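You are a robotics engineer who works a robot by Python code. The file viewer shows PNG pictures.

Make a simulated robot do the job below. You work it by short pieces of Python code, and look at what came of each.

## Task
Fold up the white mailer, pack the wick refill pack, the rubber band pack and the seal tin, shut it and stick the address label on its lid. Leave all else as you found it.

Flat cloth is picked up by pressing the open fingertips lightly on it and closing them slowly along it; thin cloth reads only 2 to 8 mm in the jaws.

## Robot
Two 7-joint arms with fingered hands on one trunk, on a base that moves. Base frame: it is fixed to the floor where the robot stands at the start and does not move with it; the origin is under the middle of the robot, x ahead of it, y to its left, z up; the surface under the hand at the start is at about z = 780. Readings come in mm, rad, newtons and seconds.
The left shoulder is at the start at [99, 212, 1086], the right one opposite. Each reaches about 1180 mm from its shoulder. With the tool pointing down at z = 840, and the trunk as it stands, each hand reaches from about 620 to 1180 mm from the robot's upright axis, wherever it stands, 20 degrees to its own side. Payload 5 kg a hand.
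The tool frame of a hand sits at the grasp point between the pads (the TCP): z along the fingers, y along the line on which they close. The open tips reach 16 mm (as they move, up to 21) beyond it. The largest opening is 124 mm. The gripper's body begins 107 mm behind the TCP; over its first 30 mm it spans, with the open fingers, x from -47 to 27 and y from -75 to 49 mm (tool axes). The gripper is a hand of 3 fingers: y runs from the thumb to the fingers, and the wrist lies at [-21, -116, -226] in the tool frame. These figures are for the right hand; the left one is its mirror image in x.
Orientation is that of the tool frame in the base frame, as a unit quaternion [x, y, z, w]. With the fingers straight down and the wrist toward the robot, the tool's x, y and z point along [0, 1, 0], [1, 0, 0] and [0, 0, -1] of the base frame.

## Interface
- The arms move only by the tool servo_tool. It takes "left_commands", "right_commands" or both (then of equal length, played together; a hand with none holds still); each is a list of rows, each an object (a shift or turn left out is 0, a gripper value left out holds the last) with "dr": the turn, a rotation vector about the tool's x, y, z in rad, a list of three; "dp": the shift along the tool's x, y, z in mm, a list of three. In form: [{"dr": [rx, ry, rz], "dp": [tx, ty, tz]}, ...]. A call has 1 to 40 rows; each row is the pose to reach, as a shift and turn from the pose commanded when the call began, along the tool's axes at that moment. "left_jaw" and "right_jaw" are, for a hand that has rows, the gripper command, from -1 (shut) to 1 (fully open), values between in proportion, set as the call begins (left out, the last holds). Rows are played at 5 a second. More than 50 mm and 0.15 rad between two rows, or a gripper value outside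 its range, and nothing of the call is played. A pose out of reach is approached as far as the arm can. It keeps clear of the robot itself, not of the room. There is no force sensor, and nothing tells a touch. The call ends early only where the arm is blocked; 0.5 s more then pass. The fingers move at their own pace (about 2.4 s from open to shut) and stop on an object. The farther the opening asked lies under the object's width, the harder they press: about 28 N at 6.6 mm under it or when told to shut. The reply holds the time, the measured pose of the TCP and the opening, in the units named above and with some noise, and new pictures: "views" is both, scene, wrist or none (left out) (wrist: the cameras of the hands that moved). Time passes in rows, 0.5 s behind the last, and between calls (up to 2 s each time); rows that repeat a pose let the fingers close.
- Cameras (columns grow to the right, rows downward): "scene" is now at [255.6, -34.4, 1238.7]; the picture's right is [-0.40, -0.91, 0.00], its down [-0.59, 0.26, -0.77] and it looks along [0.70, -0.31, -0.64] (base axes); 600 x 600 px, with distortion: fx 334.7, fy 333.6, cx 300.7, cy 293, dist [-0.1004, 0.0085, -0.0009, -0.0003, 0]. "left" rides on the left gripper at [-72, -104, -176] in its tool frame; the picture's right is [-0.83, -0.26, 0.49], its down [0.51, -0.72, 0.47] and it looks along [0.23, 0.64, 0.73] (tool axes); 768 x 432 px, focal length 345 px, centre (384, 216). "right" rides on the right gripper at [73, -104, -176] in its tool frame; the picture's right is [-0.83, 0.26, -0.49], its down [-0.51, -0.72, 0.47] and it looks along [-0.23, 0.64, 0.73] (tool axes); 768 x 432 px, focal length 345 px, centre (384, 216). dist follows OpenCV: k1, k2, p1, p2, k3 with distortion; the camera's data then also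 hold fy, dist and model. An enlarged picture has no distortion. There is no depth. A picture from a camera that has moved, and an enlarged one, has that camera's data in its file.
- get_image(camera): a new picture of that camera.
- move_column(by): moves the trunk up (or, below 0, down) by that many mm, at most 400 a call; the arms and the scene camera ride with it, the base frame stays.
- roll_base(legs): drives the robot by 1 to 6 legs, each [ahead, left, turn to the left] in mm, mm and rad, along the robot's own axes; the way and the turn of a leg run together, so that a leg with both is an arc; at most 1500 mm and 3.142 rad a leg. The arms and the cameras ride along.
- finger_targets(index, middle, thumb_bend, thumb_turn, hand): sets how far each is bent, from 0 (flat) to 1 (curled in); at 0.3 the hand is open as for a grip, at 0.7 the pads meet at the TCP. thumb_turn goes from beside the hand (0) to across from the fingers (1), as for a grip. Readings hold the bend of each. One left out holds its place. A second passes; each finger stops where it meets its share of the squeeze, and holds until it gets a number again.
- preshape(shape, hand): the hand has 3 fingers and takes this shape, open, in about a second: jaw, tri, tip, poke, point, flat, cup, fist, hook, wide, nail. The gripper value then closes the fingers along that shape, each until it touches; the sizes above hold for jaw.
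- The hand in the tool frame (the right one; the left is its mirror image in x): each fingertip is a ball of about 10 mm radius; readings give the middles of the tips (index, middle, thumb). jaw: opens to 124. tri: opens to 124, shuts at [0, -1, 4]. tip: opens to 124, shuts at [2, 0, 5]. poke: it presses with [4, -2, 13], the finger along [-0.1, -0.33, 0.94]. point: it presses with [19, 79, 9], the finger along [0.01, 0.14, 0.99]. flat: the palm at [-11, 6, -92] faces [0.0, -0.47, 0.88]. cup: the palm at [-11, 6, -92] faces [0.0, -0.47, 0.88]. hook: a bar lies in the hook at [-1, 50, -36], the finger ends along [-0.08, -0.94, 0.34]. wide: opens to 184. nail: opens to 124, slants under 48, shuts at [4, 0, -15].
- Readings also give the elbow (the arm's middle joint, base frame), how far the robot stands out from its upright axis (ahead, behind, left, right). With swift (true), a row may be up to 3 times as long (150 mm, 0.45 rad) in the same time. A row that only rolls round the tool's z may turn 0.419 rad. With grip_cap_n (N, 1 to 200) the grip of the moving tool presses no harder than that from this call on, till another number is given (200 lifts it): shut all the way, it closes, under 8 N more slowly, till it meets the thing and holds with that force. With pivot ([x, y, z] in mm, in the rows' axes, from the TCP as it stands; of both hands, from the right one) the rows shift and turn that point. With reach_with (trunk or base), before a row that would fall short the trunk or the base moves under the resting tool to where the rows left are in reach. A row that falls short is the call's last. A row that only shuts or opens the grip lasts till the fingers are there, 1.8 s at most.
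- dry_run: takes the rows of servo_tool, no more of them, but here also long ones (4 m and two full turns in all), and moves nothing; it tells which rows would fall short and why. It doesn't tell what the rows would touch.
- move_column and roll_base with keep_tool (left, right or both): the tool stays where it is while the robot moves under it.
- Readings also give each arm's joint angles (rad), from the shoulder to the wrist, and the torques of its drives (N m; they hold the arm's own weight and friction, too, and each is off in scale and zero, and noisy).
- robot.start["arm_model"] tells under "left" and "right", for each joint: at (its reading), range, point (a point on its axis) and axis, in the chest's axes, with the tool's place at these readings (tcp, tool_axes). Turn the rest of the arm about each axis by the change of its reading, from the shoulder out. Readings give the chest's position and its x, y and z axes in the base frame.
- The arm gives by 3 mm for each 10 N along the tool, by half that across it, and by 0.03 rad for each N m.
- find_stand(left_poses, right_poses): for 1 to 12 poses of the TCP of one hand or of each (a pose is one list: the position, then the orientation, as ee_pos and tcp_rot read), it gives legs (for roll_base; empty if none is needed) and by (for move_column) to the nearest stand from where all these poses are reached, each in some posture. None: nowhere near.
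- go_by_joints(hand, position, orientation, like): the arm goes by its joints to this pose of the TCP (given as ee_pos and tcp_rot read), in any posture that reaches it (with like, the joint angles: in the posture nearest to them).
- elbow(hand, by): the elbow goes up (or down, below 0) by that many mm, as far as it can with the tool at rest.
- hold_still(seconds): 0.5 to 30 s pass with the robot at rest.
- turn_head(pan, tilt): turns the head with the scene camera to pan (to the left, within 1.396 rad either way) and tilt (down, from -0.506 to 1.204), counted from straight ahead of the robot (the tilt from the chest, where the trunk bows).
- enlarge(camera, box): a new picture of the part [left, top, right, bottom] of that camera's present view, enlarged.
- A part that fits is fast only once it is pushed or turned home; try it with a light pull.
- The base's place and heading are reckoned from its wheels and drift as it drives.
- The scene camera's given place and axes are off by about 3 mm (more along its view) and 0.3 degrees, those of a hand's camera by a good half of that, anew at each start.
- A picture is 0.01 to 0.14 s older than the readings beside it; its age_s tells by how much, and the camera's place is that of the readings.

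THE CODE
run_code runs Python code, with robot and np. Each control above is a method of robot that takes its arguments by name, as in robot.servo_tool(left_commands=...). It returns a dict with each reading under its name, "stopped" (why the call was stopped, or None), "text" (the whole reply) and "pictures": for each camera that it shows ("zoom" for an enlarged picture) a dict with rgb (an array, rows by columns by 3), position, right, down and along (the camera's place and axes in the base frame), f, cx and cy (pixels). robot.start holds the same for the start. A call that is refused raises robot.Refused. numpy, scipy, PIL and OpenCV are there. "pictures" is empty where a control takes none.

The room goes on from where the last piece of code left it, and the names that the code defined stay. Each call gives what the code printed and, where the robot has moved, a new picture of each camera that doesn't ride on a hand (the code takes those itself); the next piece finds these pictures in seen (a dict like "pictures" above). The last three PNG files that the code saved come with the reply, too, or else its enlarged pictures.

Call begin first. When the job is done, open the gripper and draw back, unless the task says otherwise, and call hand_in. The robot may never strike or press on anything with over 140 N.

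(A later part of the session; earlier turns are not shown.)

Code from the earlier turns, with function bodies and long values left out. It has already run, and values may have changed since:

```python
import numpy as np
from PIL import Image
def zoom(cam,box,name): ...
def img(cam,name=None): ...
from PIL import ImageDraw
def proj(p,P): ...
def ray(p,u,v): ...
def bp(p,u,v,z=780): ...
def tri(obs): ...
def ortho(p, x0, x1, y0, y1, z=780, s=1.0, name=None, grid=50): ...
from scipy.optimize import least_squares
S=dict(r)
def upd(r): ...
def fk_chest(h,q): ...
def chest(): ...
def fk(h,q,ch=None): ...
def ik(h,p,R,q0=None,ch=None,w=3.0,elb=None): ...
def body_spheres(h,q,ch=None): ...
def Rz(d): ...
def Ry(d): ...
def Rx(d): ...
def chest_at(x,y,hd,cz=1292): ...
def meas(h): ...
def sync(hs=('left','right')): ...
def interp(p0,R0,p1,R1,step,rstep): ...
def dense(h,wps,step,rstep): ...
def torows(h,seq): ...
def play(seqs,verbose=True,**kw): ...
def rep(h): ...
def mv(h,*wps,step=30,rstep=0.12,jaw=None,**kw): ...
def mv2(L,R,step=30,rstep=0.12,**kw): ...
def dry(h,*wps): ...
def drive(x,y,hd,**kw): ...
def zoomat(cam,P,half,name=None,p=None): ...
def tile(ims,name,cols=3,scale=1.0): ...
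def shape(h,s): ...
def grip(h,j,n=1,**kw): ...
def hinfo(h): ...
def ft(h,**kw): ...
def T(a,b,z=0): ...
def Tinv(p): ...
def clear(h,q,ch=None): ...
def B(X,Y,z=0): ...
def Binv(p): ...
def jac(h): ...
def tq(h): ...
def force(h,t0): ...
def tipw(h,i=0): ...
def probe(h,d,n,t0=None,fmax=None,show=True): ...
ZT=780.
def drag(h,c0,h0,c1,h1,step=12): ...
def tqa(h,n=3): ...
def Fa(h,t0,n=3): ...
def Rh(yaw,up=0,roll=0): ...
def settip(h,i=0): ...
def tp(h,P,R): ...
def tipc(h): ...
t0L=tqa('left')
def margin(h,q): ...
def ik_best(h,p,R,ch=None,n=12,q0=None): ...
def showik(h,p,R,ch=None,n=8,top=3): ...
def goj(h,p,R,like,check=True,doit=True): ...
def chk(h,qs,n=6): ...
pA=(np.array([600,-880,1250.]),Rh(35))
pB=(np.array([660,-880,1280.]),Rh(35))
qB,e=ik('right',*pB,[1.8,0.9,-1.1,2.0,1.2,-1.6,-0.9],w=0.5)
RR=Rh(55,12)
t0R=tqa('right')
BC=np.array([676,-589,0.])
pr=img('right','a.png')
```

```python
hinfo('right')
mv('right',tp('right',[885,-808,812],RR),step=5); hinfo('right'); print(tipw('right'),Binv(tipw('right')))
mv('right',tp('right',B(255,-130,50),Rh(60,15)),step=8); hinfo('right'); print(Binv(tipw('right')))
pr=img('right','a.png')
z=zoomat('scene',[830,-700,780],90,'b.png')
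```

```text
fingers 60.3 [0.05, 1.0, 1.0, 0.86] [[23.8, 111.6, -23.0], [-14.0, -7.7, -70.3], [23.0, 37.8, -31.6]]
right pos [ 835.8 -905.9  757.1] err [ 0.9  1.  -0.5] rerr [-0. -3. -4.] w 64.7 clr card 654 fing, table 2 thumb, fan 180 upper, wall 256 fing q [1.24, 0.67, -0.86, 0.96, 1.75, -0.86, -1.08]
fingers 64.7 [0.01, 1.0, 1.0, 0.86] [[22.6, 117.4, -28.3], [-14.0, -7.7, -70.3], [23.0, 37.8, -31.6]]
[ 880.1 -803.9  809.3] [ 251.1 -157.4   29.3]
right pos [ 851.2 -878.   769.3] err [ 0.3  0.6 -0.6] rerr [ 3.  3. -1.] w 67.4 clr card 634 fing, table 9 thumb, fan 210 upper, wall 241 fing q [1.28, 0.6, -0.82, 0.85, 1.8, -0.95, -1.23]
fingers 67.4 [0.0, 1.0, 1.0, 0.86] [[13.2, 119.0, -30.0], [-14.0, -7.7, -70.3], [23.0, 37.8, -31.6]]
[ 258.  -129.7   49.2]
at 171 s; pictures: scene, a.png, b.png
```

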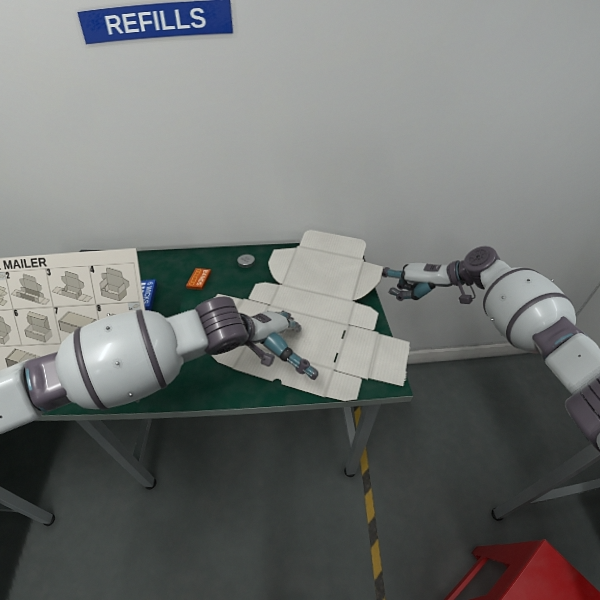

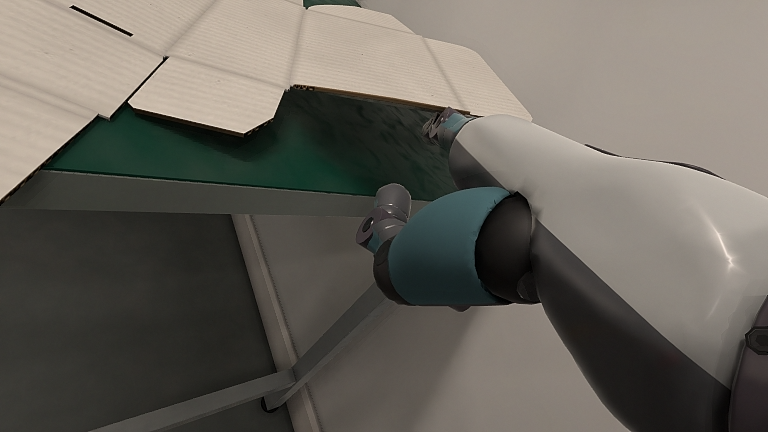

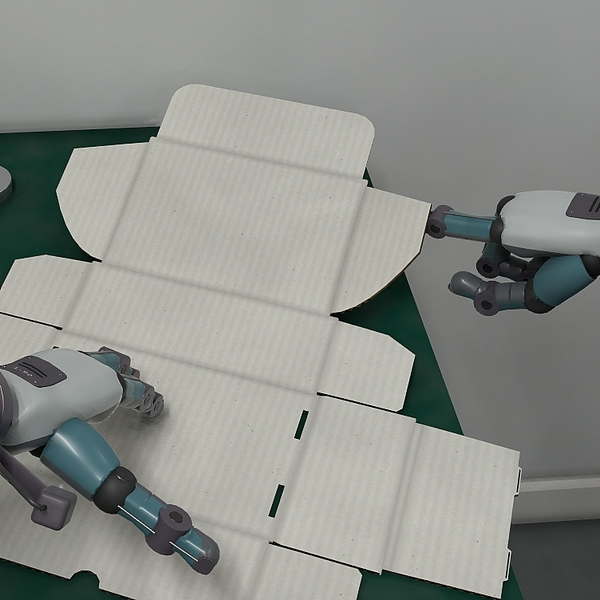

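```python
BH=-15.0
def H4(R=np.eye(3),t=(0,0,0)):
    M=np.eye(4); M[:3,:3]=R; M[:3,3]=t; return M
def app(M,P): P=np.array(P,float); return P@M[:3,:3].T+M[:3,3]
def hinge(M,t,yaw,ang): return M@H4(Rz(yaw),t)@H4(Ry(-ang))   # child x points outward from the crease
ANG=dict(F=0,Bk=0,lid=0,tuck=0,dL=0,dR=0,eFL=0,eFR=0,eBL=0,eBR=0,sL=0,sR=0,tL=0,tR=0,iL=0,iR=0)
DIM=dict(hx=75.5,hy=115,hb=77.6,hf=74.5,ll=141,tk=73,hs=78,st=8,hi=74,ey=112,dy=103)
def boxmodel(A=None,bc=None,bh=None,zoff=1.5):
    A={**ANG,**(A or {})}; D=DIM; bc=BC if bc is None else bc; bh=BH if bh is None else bh
    M0=H4(Rz(bh),[bc[0],bc[1],ZT+zoff]); P={}; F={}
    def add(n,M,pts): F[n]=M; P[n]=app(M,[[x,y,0] for x,y in pts])
    hx,hy=D['hx'],D['hy']
    add('base',M0,[(-hx,-hy),(hx,-hy),(hx,hy),(-hx,hy)])
    for i,(x,y) in enumerate([(-53,108),(23,108),(-53,-108),(23,-108)]): add('slot%d'%i,M0,[(x,y-2.5),(x+30,y-2.5),(x+30,y+2.5),(x,y+2.5)])
    Mb=hinge(M0,[hx,0,0],0,A['Bk']); add('back',Mb,[(0,-113),(D['hb'],-113),(D['hb'],113),(0,113)])
    Mf=hinge(M0,[-hx,0,0],180,A['F']); add('front',Mf,[(0,-113),(D['hf'],-113),(D['hf'],113),(0,113)])
    ear=[(0,4),(66,4),(69,7),(69,59),(45,72),(0,74)]
    for n,M,s in [('eBL',Mb,1),('eBR',Mb,-1),('eFL',Mf,-1),('eFR',Mf,1)]:
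        Me=hinge(M,[0,s*D['ey'],0],90*s,A[n]); add(n,Me,[(x,-s*y) for x,y in ear])
    Ml=hinge(Mb,[D['hb'],0,0],0,A['lid']); add('lid',Ml,[(0,-105),(D['ll'],-105),(D['ll'],105),(0,105)])
    Mt=hinge(Ml,[D['ll'],0,0],0,A['tuck']); add('tuck',Mt,[(0,-100),(D['tk']-20,-100),(D['tk']-6,-94),(D['tk'],-80),(D['tk'],80),(D['tk']-6,94),(D['tk']-20,100),(0,100)])
    du=[(0,2),(20,5),(40,20),(57,41),(69,62),(69,112),(0,137)]
    for n,s in [('dL',1),('dR',-1)]:
        Md=hinge(Ml,[0,s*D['dy'],0],90*s,A[n]); add(n,Md,[(x,-s*y) for x,y in du])
    for n,s in [('L',1),('R',-1)]:
        Ms=hinge(M0,[0,s*hy,0],90*s,A['s'+n]); add('s'+n,Ms,[(0,-75),(D['hs'],-75),(D['hs'],75),(0,75)])
        M2=hinge(Ms,[D['hs'],0,0],0,A['t'+n]); add('t'+n,M2,[(0,-70),(D['st'],-70),(D['st'],70),(0,70)])
        M3=hinge(M2,[D['st'],0,0],0,A['i'+n]); add('i'+n,M3,[(0,-69),(D['hi'],-68),(D['hi'],68),(0,69)])
    return P,F
def overlay(p,A=None,name=None,only=None,extra=(),**kw):
    P,_=boxmodel(A,**kw); im=Image.fromarray(p['rgb']); dr=ImageDraw.Draw(im,'RGBA')
    for n,Q in P.items():
        if only and not any(n.startswith(o) for o in only): continue
        uv=proj(p,np.vstack([Q,Q[:1]]))
        if (uv[:,0]>-9000).all(): dr.line([tuple(x) for x in uv],fill=(255,0,0,150),width=1)
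    for X in extra:
        u,v=proj(p,X); dr.ellipse([u-3,v-3,u+3,v+3],outline=(0,0,255,255))
    if name: im.save(name)
    return im
def fitA(obs,free,A=None,pose=False,quiet=False):
    # obs: (picture, panel, vertex index, u, v)
    A={**ANG,**(A or {})}
    def f(x):
        a={**A,**dict(zip(free,x))}
        P,_=boxmodel(a,**(dict(bc=x[-3:-1],bh=x[-1]) if pose else {}))
        return np.concatenate([proj(p,P[n][i])-[u,v] for p,n,i,u,v in obs])
    s=least_squares(f,[A[k] for k in free]+([BC[0],BC[1],BH] if pose else []))
    a=dict(zip(free,np.round(s.x,1)))
    if not quiet: print({k:float(v) for k,v in a.items()},s.x[-3:] if pose else '','res',np.round(s.fun))
    return a,s.x[-3:]
a,_=fitA([(z,'lid',0,330,314),(z,'lid',3,101,260),(z,'lid',1,367,180),(z,'lid',2,151,137),(z,'dR',5,432,203),(z,'dL',5,74,148),(z,'base',1,317,393),(z,'base',0,267,542),(z,'base',2,63,328)],['Bk','lid','dR','dL'],pose=True)
overlay(z,a,'a.png'); overlay(pr,a,'b.png')
```

```text
{'Bk': 13.7, 'lid': 5.8, 'dR': 24.6, 'dL': -0.9} [ 677.1 -585.3  -14.7] res [-1. -0.  0. -0.  1.  1. -0. -1. -1.  0.  2. -1.  1.  1.  2.  0. -4. -1.]
at 171 s; pictures: a.png, b.png
```

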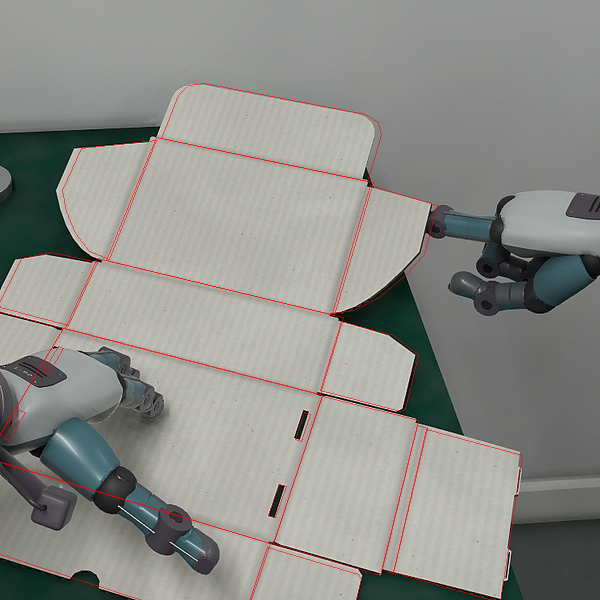

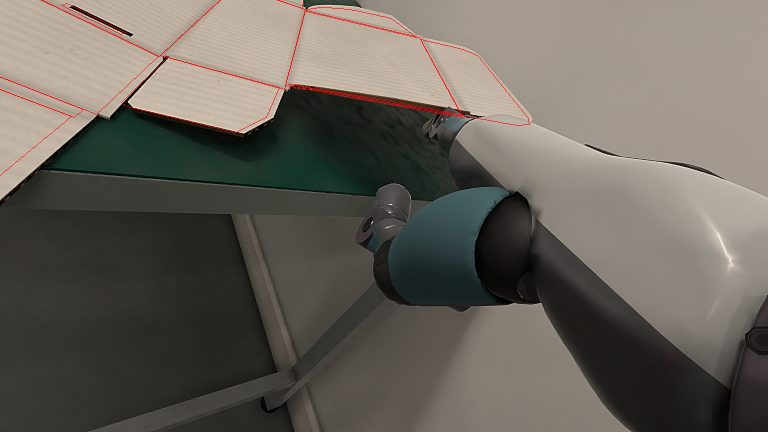

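```python
BC=np.array([677,-587,0.]); BH=-14.8
def Pb(r,phi,Y): return B(75.5+r*np.cos(np.radians(phi)),Y,1.5+r*np.sin(np.radians(phi)))
wps=[tp('right',Pb(170,24,-105),Rh(65,12)),tp('right',Pb(150,35,-85),Rh(72,8)),tp('right',Pb(125,50,-75),Rh(82,3)),tp('right',Pb(100,65,-70),Rh(90,0)),tp('right',Pb(80,75,-70),Rh(95,-3))]
dry('right',*wps)
mv('right',*wps,step=10,rstep=0.06); print(Binv(tipw('right')))
pr=img('right','a.png')
z=zoomat('scene',B(60,0,80),110,'b.png')
```

```text
every row is in reach
right fingertips at the last pose, as now bent (base frame): [[757.0, -675.0, 862.0], [793.0, -801.0, 905.0], [751.0, -761.0, 864.0]]
right pos [ 778.  -797.6  834.7] err [-0.2 -0.1  0.1] rerr [ 2.  0. -7.] w 64.1 clr card 496 fing, table 91 fing, fan 236 upper, wall 281 wrist q [1.46, 0.56, -1.04, 1.02, 1.65, -1.35, -1.29]
[104.8 -72.1  74.2]
at 175 s; pictures: scene, a.png, b.png
```

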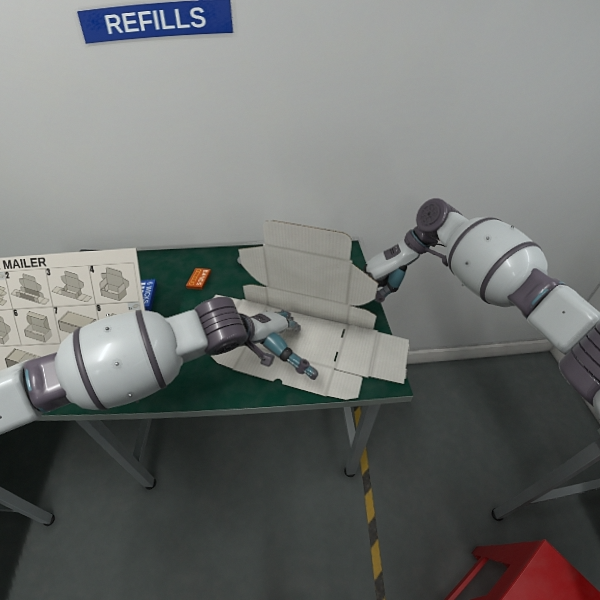

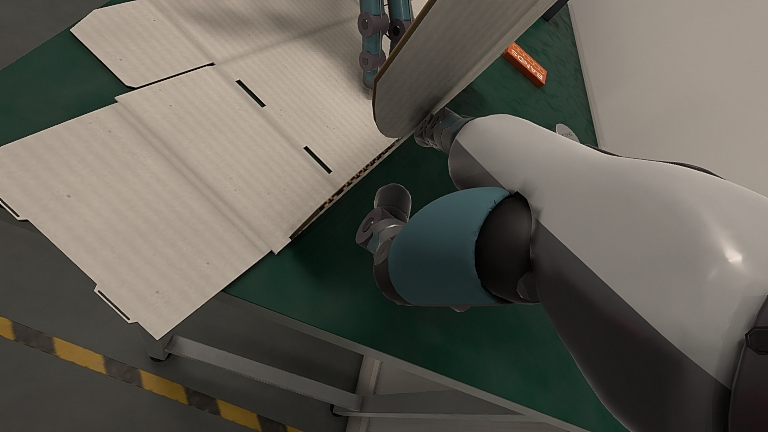

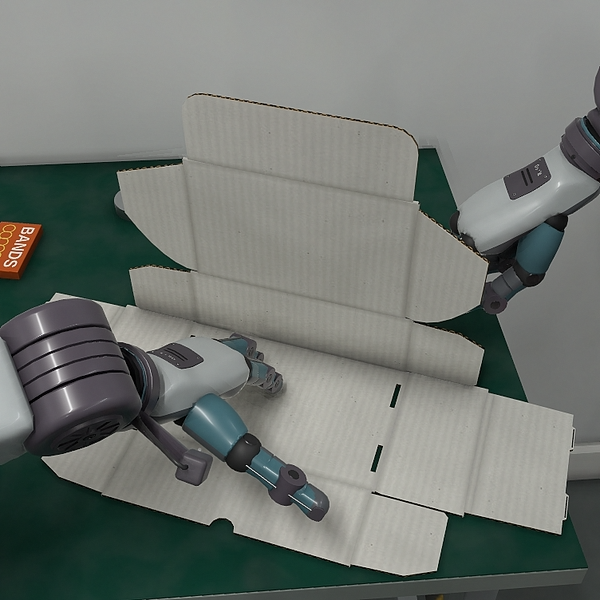

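```python
a,ps_=fitA([(z,'lid',0,409,318),(z,'lid',3,196,270),(z,'lid',1,419,203),(z,'lid',2,182,158),(z,'dR',5,489,259),(z,'dL',5,117,171),(z,'base',1,403,372),(z,'base',0,373,491),(z,'front',2,350,565),(z,'sR',1,466,516),(z,'iR',1,562,534)],['Bk','lid','dR','dL'],pose=True)
overlay(z,a,'a.png',bc=ps_[:2],bh=ps_[2]); overlay(pr,a,'b.png',bc=ps_[:2],bh=ps_[2])
print(Fa('left',t0L)); hinfo('left'); hinfo('right')
```

```text
{'Bk': 103.9, 'lid': -73.8, 'dR': -21.2, 'dL': 15.6} [ 667.  -578.6   -9.3] res [-16.  12. -18.  22.  -1. -11.  30.   3. -13. -21.  23.  -1.  -4.  -1.   0.   5.   5.   6.  -3.  -2.  -2.  -6.]
[ 4.4 -0.2 10.7]
fingers 180.1 [0.17, 0.14, 0.29, 0.11] [[-13.0, 94.6, -9.8], [16.4, 104.7, -6.1], [-129.7, -42.0, -82.1]]
fingers 71.6 [0.0, 1.0, 1.0, 0.86] [[23.9, 122.6, -37.3], [-14.0, -7.7, -70.3], [23.0, 37.8, -31.6]]
at 178 s; pictures: scene, a.png, b.png
```

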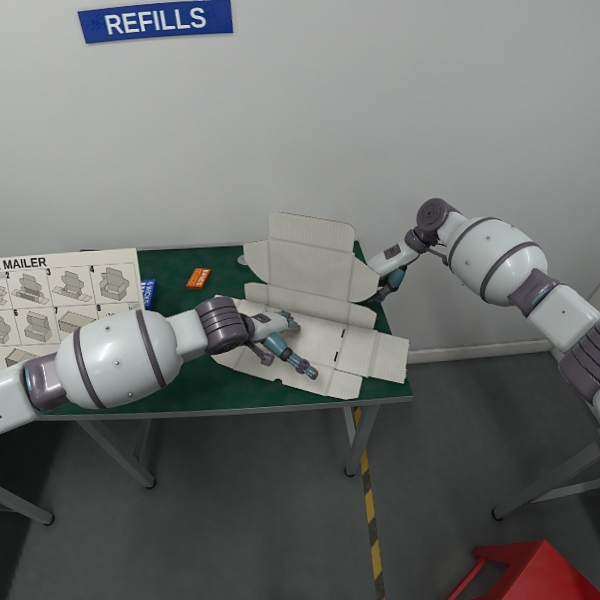

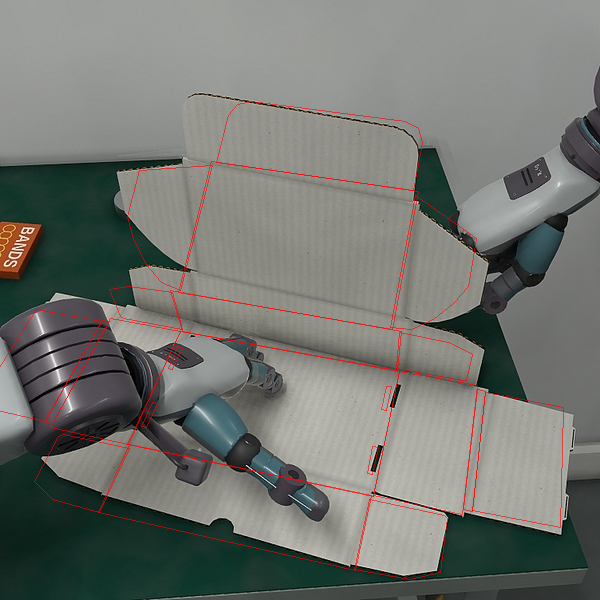

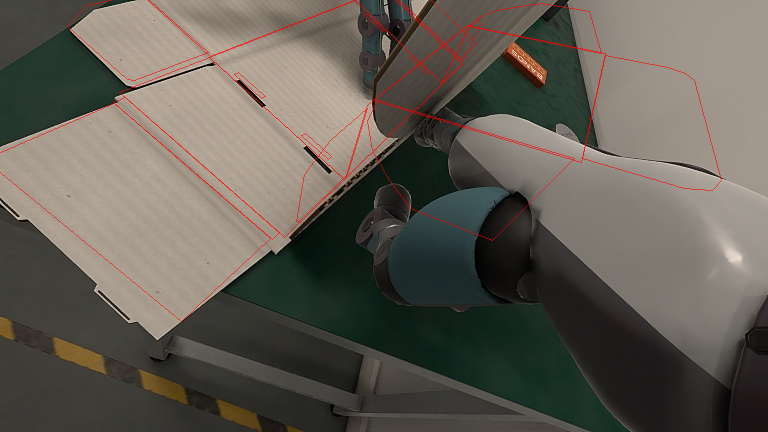

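```python
a,ps_=fitA([(z,'lid',0,409,318),(z,'lid',3,196,270),(z,'lid',1,419,203),(z,'lid',2,182,158),(z,'dR',5,489,259),(z,'dL',5,117,171),(z,'base',1,403,372),(z,'base',0,373,491),(z,'front',2,350,565),(z,'sR',1,466,516),(z,'iR',1,562,534)],['Bk','lid','dR','dL'],A=dict(Bk=70),pose=True)
BC=np.array([*ps_[:2],0]); BH=ps_[2]; ANG.update(a)
z=zoomat('scene',B(60,0,80),110); pr=img('right')
overlay(z,a,'a.png'); overlay(pr,a,'b.png')
```

```text
{'Bk': 92.8, 'lid': 1.0, 'dR': 16.2, 'dL': 0.1} [ 675.8 -584.9  -12.6] res [-4. -2.  1.  1. -0. -0.  0.  1. -0. -0.  1.  0.  5. -1.  1.  2.  1.  1. -3. -0. -2. -0.]
at 178 s; pictures: a.png, b.png
```

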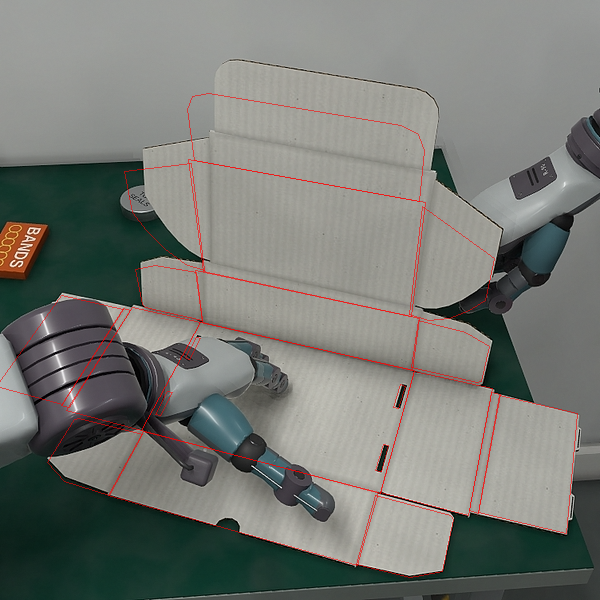

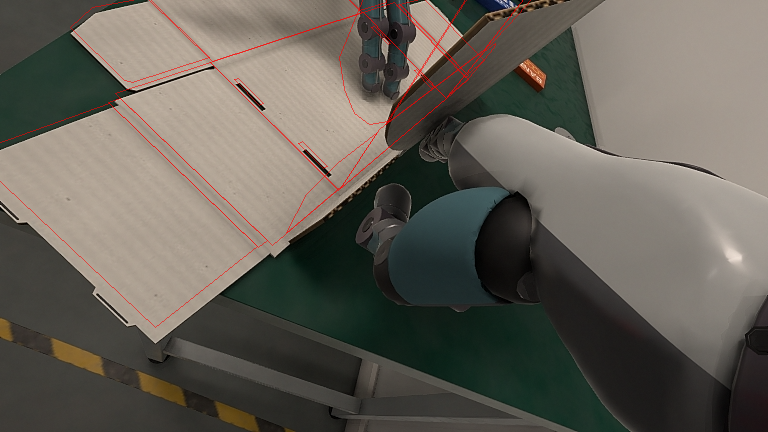

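```python
a,ps_=fitA([(z,'lid',0,415,306),(z,'lid',3,207,259),(z,'lid',1,436,171),(z,'lid',2,210,130),(z,'dR',5,504,229),(z,'dL',5,143,147),(z,'base',0,377,490),(z,'front',2,358,565),(z,'sR',1,470,515),(z,'iR',1,572,534),(z,'slot2',0,382,471),(z,'eBR',3,490,348),(z,'eBL',3,139,266)],['Bk','lid','dR','dL','eBR','eBL'],A=dict(Bk=70),pose=True)
print(fitA([(pr,'base',0,214,67),(pr,'sR',1,115,100),(pr,'iR',2,155,343),(pr,'sR',2,275,258),(pr,'slot2',0,237,85),(pr,'slot3',1,328,178)],[],pose=True))
hinfo('right'); print(Binv(tipw('right')))
overlay(z,a,'a.png',bc=ps_[:2],bh=ps_[2]); overlay(pr,a,'b.png',bc=ps_[:2],bh=ps_[2],extra=[tipw('right'),tipw('left'),tipw('left',1)])
```

```text
{'Bk': 82.1, 'lid': -1.9, 'dR': 17.9, 'dL': 0.6, 'eBR': 11.9, 'eBL': 6.3} [ 677.4 -585.9  -12.8] res [ 0. -0.  3.  3.  1.  1.  0.  2. -2. -2.  1.  2.  4.  2. -0. -1. -1. -0. -5. -1. -0. -0. -1. -1.  0.  0.]
{} [ 682.7 -590.7  -13.1] res [-1.  2.  2.  2.  0. -1. -1. -2. -0.  2. -2. -1.]
({}, array([ 682.7, -590.7,  -13.1]))
fingers 71.6 [0.0, 1.0, 1.0, 0.86] [[23.9, 122.6, -37.3], [-14.0, -7.7, -70.3], [23.0, 37.8, -31.6]]
[ 86.8 -75.7  85.7]
at 178 s; pictures: a.png, b.png
```

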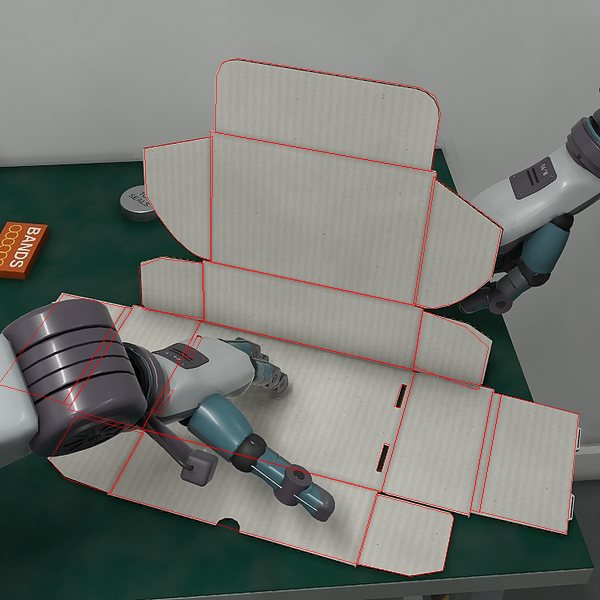

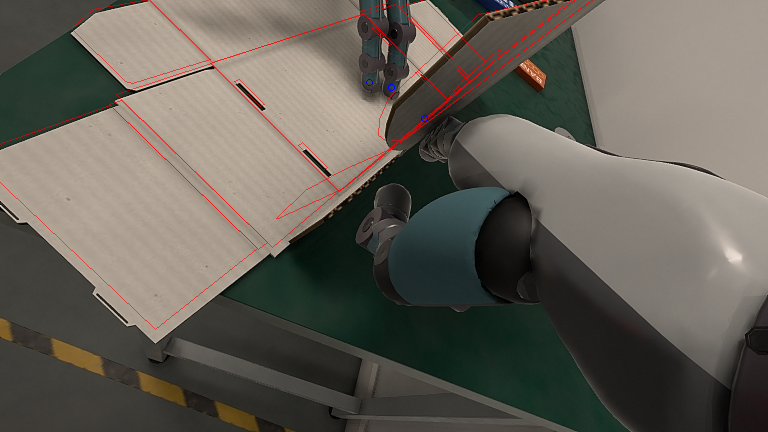

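```python
BC=np.array([679,-588,0.]); BH=-12.9; ANG.update(a); ANG['eBR']=0; ANG['eBL']=0
ims=[]
for k in range(6):
    upd(robot.hold_still(seconds=0.5)); print(S['t'],S['right_fingertips'][0],S['right_bend'],Binv(tipw('right')),S['right_joint torques'])
    ims.append(img('right'))
tile(ims,'a.png',2,0.8)
```

```text
179.0 [24.3, 121.7, -34.2] [0.0, 1.0, 1.0, 0.86] [ 83.  -73.7  81.9] [45.9, 3.38, 13.97, 15.1, 1.87, -0.38, -0.04]
179.6 [5.7, 123.0, -36.5] [0.0, 1.0, 1.0, 0.86] [ 99.  -65.3  84.9] [43.3, 3.22, 13.06, 11.77, 1.04, -0.36, -0.05]
180.7 [9.7, 124.9, -38.7] [0.0, 1.0, 1.0, 0.86] [ 96.1 -64.6  85.1] [44.42, 3.42, 13.87, 11.77, 1.49, -0.14, -0.03]
181.4 [23.6, 113.1, -24.2] [0.04, 1.0, 1.0, 0.86] [ 87.  -80.4  73. ] [42.73, 3.46, 12.95, 13.62, 1.46, -0.53, -0.13]
182.0 [6.1, 121.9, -35.9] [0.0, 1.0, 1.0, 0.86] [ 99.7 -65.6  83.2] [45.41, 3.17, 13.45, 12.65, 1.26, -0.09, 0.1]
183.1 [11.4, 118.2, -28.9] [0.0, 1.0, 1.0, 0.86] [ 96.6 -71.4  76.4] [43.72, 2.69, 12.71, 12.7, 1.19, -0.09, 0.07]
at 183 s; pictures: scene, a.png
```

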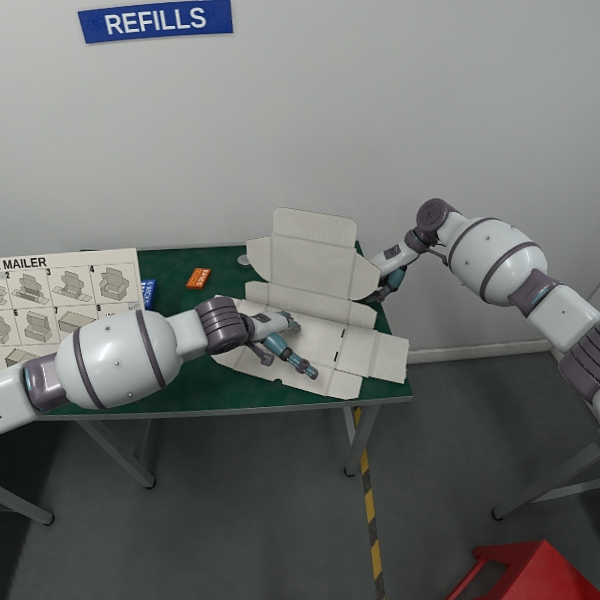

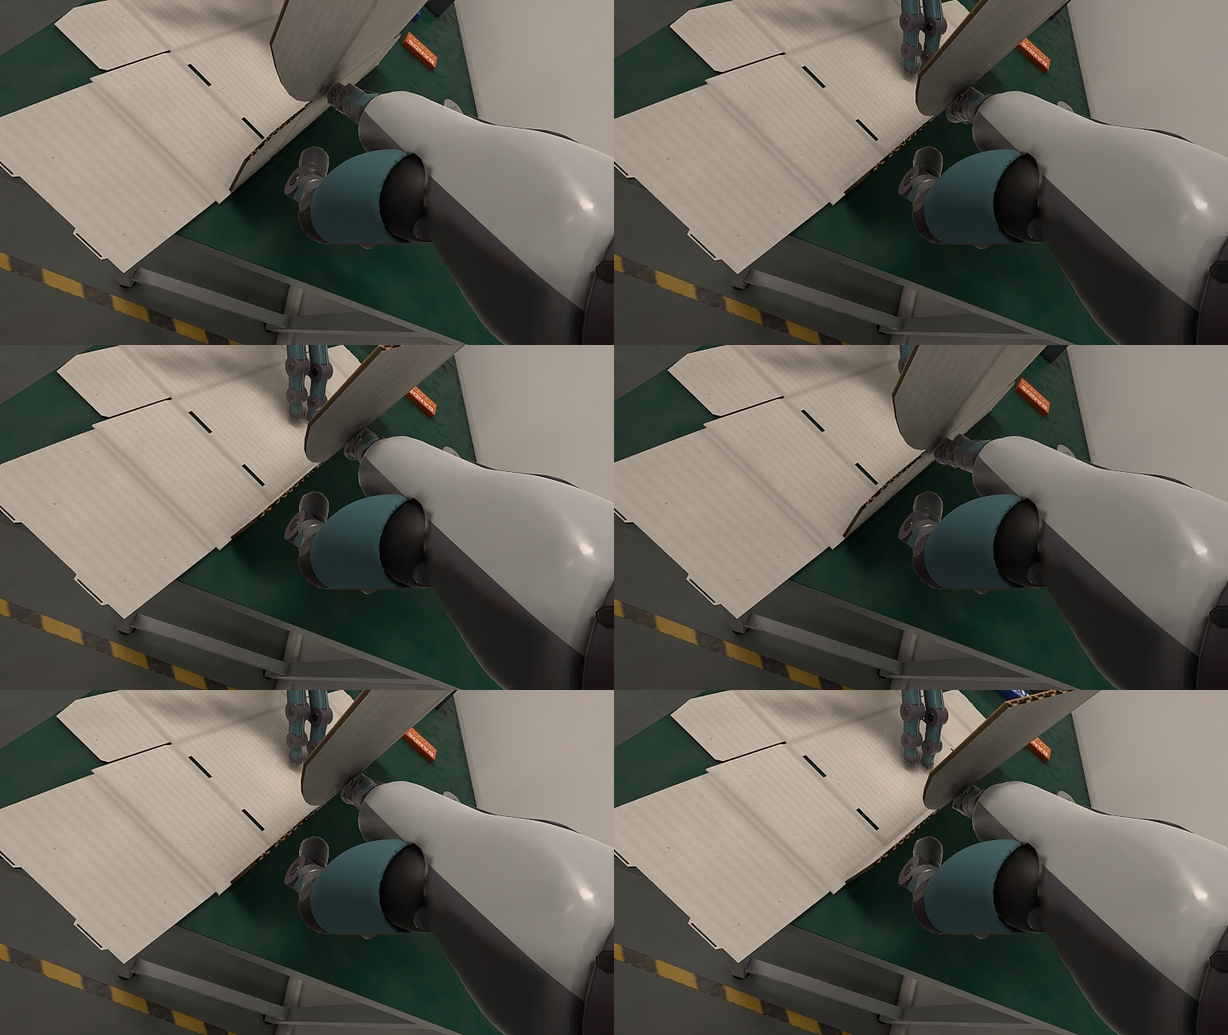

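```python
mv('right',tp('right',B(150,-90,75),Rh(92,0)),step=8)
upd(robot.hold_still(seconds=1)); hinfo('right')
z=zoomat('scene',B(60,0,80),110); pr=img('right')
overlay(z,None,'a.png'); overlay(pr,None,'b.png',extra=[tipw('right')])
```

```text
right pos [ 825.2 -827.3  823.6] err [ 0.2 -0.1 -1. ] rerr [-2. -0.  1.] w 67.0 clr card 547 fing, table 80 thumb, fan 280 upper, wall 244 wrist q [1.51, 0.47, -0.99, 0.73, 1.68, -1.38, -1.46]
fingers 67.0 [0.0, 1.0, 1.0, 0.86] [[16.2, 118.5, -29.4], [-14.0, -7.7, -70.3], [23.0, 37.8, -31.6]]
at 186 s; pictures: scene, a.png, b.png
```

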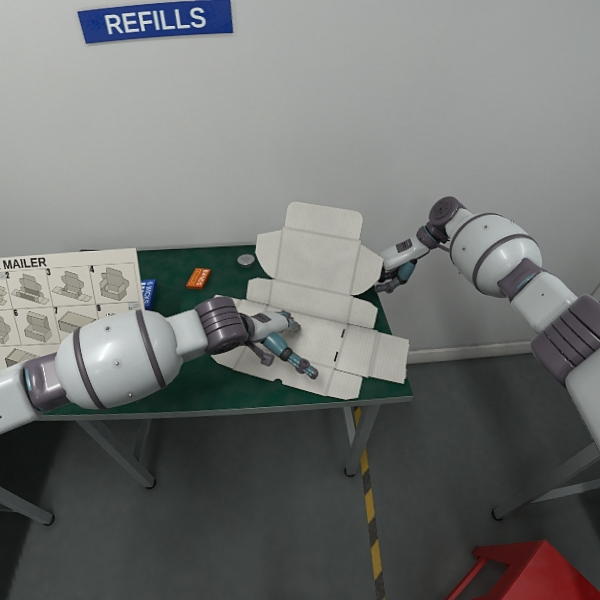

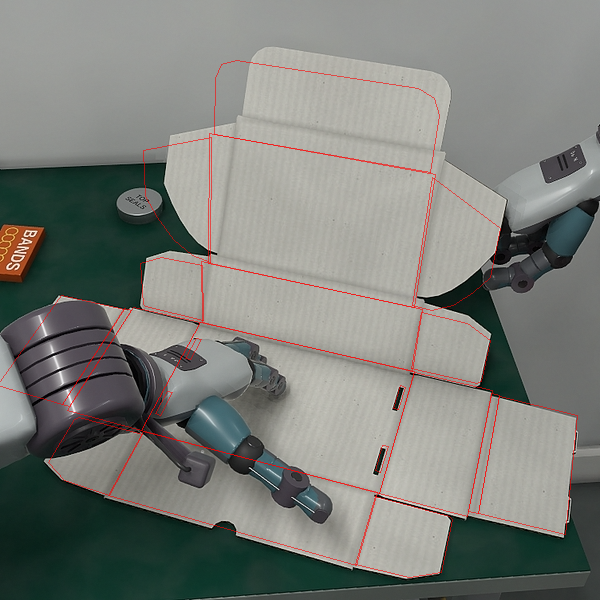

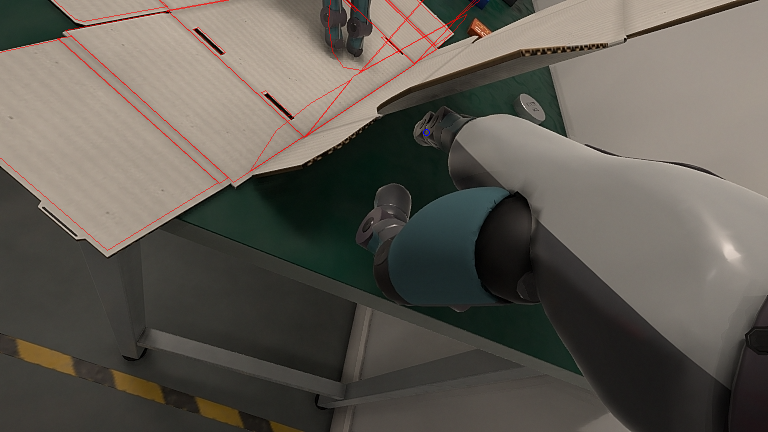

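```python
a,ps_=fitA([(z,'lid',0,418,297),(z,'lid',3,216,254),(z,'lid',1,446,153),(z,'lid',2,236,116),(z,'dR',5,507,205),(z,'dL',5,168,135),(z,'base',0,374,495),(z,'front',2,353,568),(z,'sR',1,466,519),(z,'iR',1,565,537),(z,'slot2',0,378,475),(z,'eBR',3,491,334),(z,'eBL',3,144,260)],['Bk','lid','dR','dL','eBR','eBL'],A=dict(Bk=70),pose=True)
shape('right','point'); upd(robot.hold_still(seconds=1)); hinfo('right')
```

```text
{'Bk': 62.4, 'lid': 0.8, 'dR': 19.0, 'dL': 2.7, 'eBR': 3.3, 'eBL': 13.5} [ 678.  -586.4  -13.4] res [-0.  1.  2.  0. -0.  2. -1.  1. -1. -3.  0.  0.  3.  0. -0. -1. -1. -0. -2.  1.  0. -1.  0.  0. -0. -0.]
point 0.0 [0.28, 1.0, 1.0, 0.87] [[19.6, 77.9, -0.3], [-14.0, -7.7, -70.3], [23.0, 36.7, -32.1]]
at 188 s; pictures: scene
```

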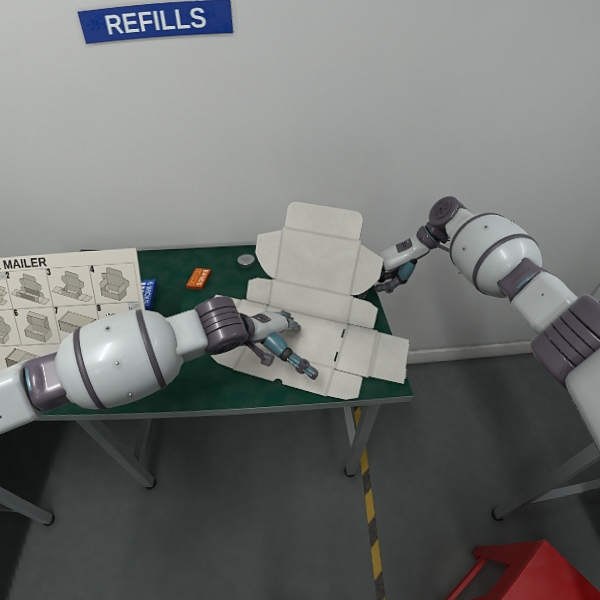

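```python
BC=np.array([679,-588,0.]); BH=-13.4; ANG.update(Bk=62,lid=0,dR=19)
settip('right')
RR=Rh(95,0)
mv('right',tp('right',Pb(68,45,-60),RR),step=10)
mv('right',*[tp('right',Pb(65,ph,-50),RR) for ph in (60,75,90,100,110)],step=7)
for k in range(3):
    upd(robot.hold_still(seconds=0.5)); print(S['right_fingertips'][0],Binv(tipw('right')))
z=zoomat('scene',B(60,0,80),110); pr=img('right')
overlay(z,dict(Bk=120),'a.png'); overlay(pr,dict(Bk=120),'b.png',extra=[tipw('right')])
```

```text
right pos [ 811.6 -750.   828.7] err [-0.   0.9 -0.6] rerr [-0. -0. -3.] w 119.1 clr card 468 fing, table 84 thumb, fan 302 upper, wall 240 wrist q [1.5, 0.42, -1.02, 0.81, 1.67, -1.35, -1.38]
right pos [ 746.5 -726.5  843.2] err [ 1.  -1.6  0.9] rerr [ -2.  -0. -11.] w 0.0 clr card 422 fing, table 100 thumb, fan 237 upper, wall 302 wrist q [1.42, 0.55, -1.03, 1.18, 1.64, -1.29, -1.16]
[19.3, 78.1, 0.1] [ 55.5 -50.6  62.9]
[18.9, 77.4, -0.2] [ 55.4 -51.2  63.6]
[19.4, 78.4, -1.0] [ 54.9 -50.5  64.2]
at 195 s; pictures: scene, a.png, b.png
```

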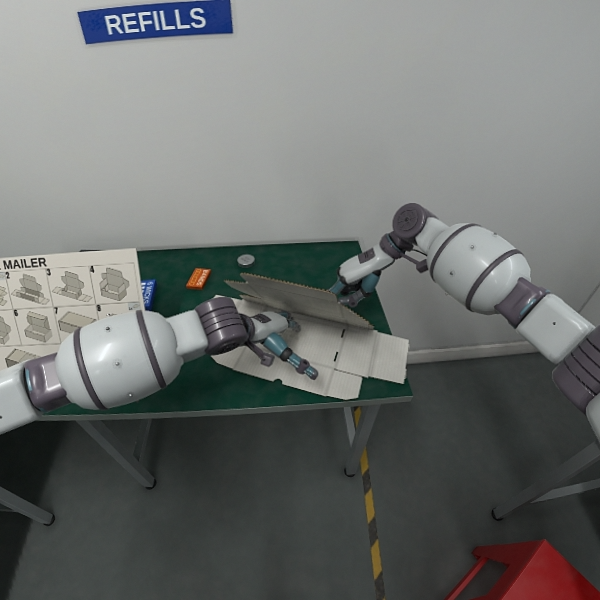

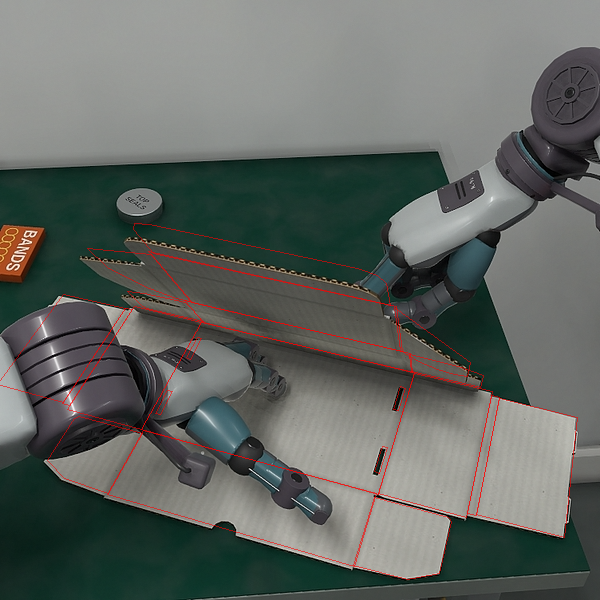

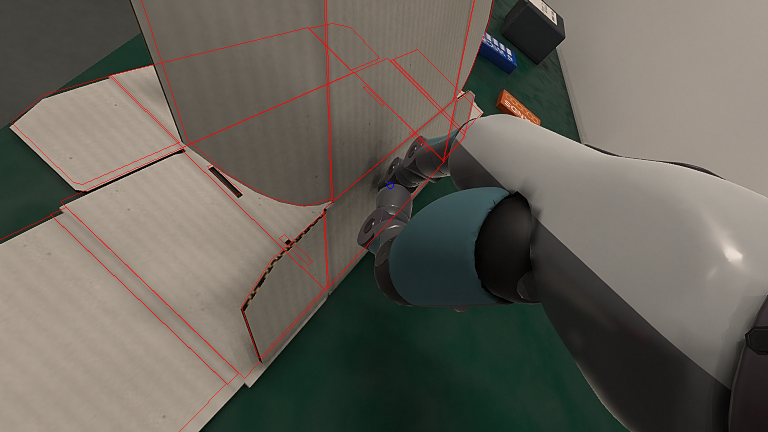

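```python
mv('right',*[tp('right',Pb(65,ph,-55),RR) for ph in (90,70,55)],step=8)
upd(robot.hold_still(seconds=1))
z=zoomat('scene',B(60,0,80),110); pr=img('right')
overlay(z,dict(Bk=88),'a.png'); overlay(pr,dict(Bk=88),'b.png',extra=[tipw('right')])
```

```text
right pos [ 802.3 -743.9  833.1] err [ 0.  -0.4 -1.3] rerr [ 0.  0. -1.] w 0.0 clr card 459 fing, table 92 thumb, fan 289 upper, wall 249 wrist q [1.49, 0.45, -1.03, 0.88, 1.67, -1.34, -1.33]
at 198 s; pictures: scene, a.png, b.png
```

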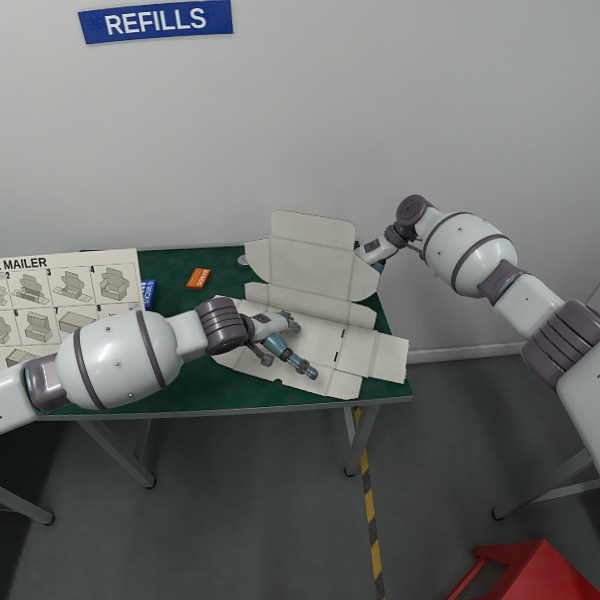

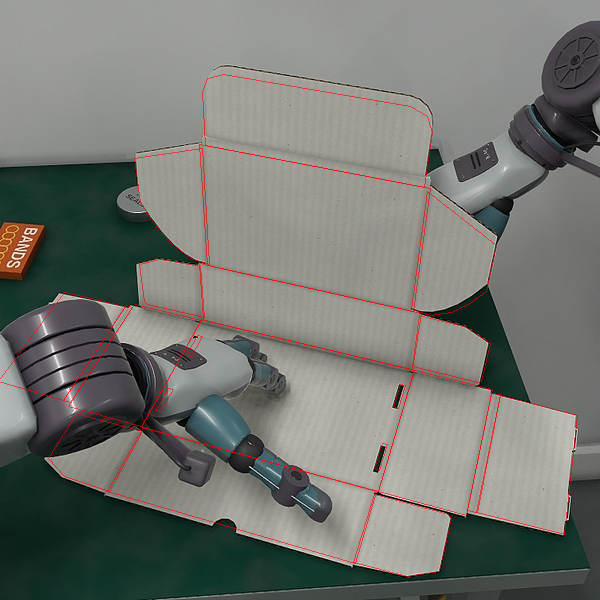

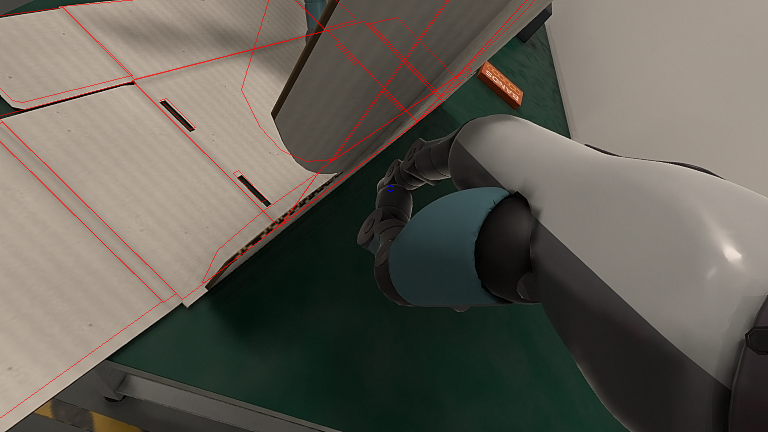

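```python
mv('right',*[tp('right',Pb(65,ph,-50),RR) for ph in (75,90,105,115)],step=8)
mv('right',*[tp('right',Pb(65,ph,-55),RR) for ph in (95,75,55)],step=8)
RE=Rh(BH+82,10)
mv('right',tp('right',B(120,-170,50),Rh(85,5)),tp('right',B(105,-168,38),RE),step=15)
def Pe(fb,lr,r,psi,z):
    # fb=+1 back,-1 front ; lr=+1 left,-1 right ; psi=0 ear straight out, 90 along the side
    s,c=np.sin(np.radians(psi)),np.cos(np.radians(psi))
    return B(fb*(75.5-r*s),lr*(112+r*c),z)
mv('right',*[tp('right',Pe(1,-1,55,ps,38),RE) for ps in (-15,0,20,40,60,80,100,114)],step=8)
print(Binv(tipw('right')))
z=zoomat('scene',B(60,0,80),110); pr=img('right')
overlay(z,dict(Bk=90,eBR=126),'a.png'); overlay(pr,dict(Bk=90,eBR=126),'b.png',extra=[tipw('right')])
```

```text
right pos [ 739.7 -724.2  840.4] err [-0.7 -0.5  0.3] rerr [ 0. -2. -9.] w 0.0 clr card 419 fing, table 97 thumb, fan 232 upper, wall 308 wrist q [1.42, 0.56, -1.05, 1.2, 1.65, -1.27, -1.14]
right pos [ 800.8 -742.7  835.4] err [-1.5  0.8  1. ] rerr [ 4.  0. -3.] w 119.2 clr card 457 fing, table 93 thumb, fan 290 upper, wall 250 wrist q [1.49, 0.45, -1.02, 0.89, 1.66, -1.35, -1.33]
right pos [ 734.1 -854.5  804.7] err [ 1.6 -0.2  0.5] rerr [-3.  3. -6.] w 119.2 clr card 564 fing, table 51 thumb, fan 126 upper, wall 351 fing q [1.18, 0.82, -0.89, 1.35, 1.72, -0.95, -0.98]
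right pos [ 673.6 -760.8  804.2] err [ 0.5 -1.2  0. ] rerr [-3.  3.  0.] w 0.0 clr card 457 fing, table 51 thumb, fan 126 upper, wall 395 fing q [1.15, 0.82, -0.96, 1.58, 1.54, -0.84, -0.7]
[ 27.1 -91.1  38. ]
at 211 s; pictures: scene, a.png, b.png
```

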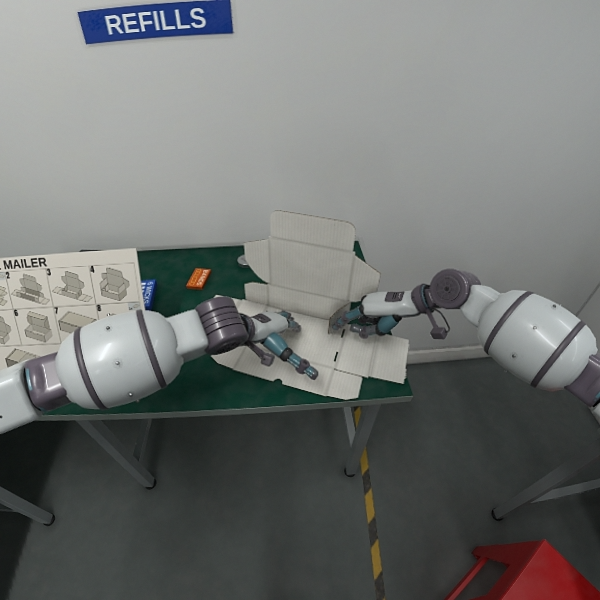

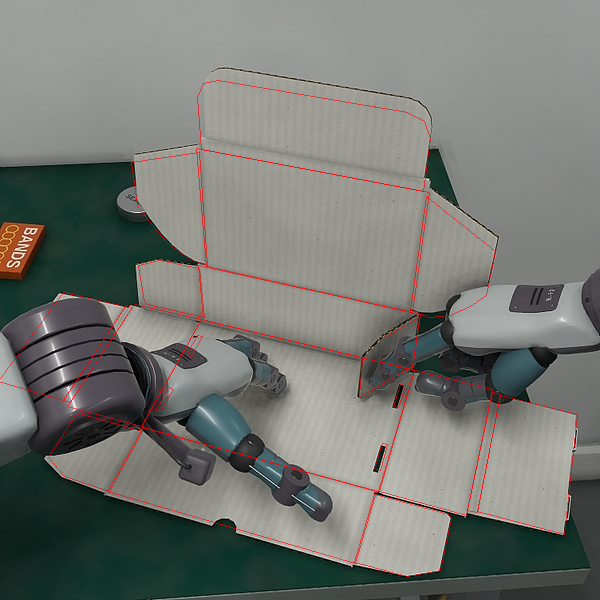

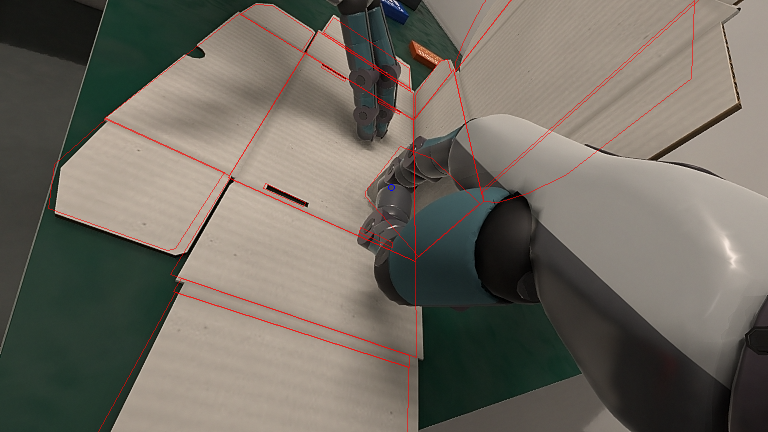

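```python
mv('right',tp('right',B(10,-125,38),RE),tp('right',B(0,-190,60),RE),step=10)
z=zoomat('scene',B(60,0,80),110); pr=img('right')
overlay(z,dict(Bk=88,eBR=90,dR=5),'a.png'); overlay(pr,dict(Bk=88,eBR=90,dR=5),'b.png',extra=[tipw('right')])
```

```text
right pos [ 624.  -852.   826.1] err [-1.2 -0.6 -0.1] rerr [-2. -1. -2.] w 0.0 clr card 539 fing, table 73 thumb, fan 84 upper, wall 458 fing q [1.05, 1.02, -0.89, 1.71, 1.67, -0.83, -0.8]
at 214 s; pictures: scene, a.png, b.png
```

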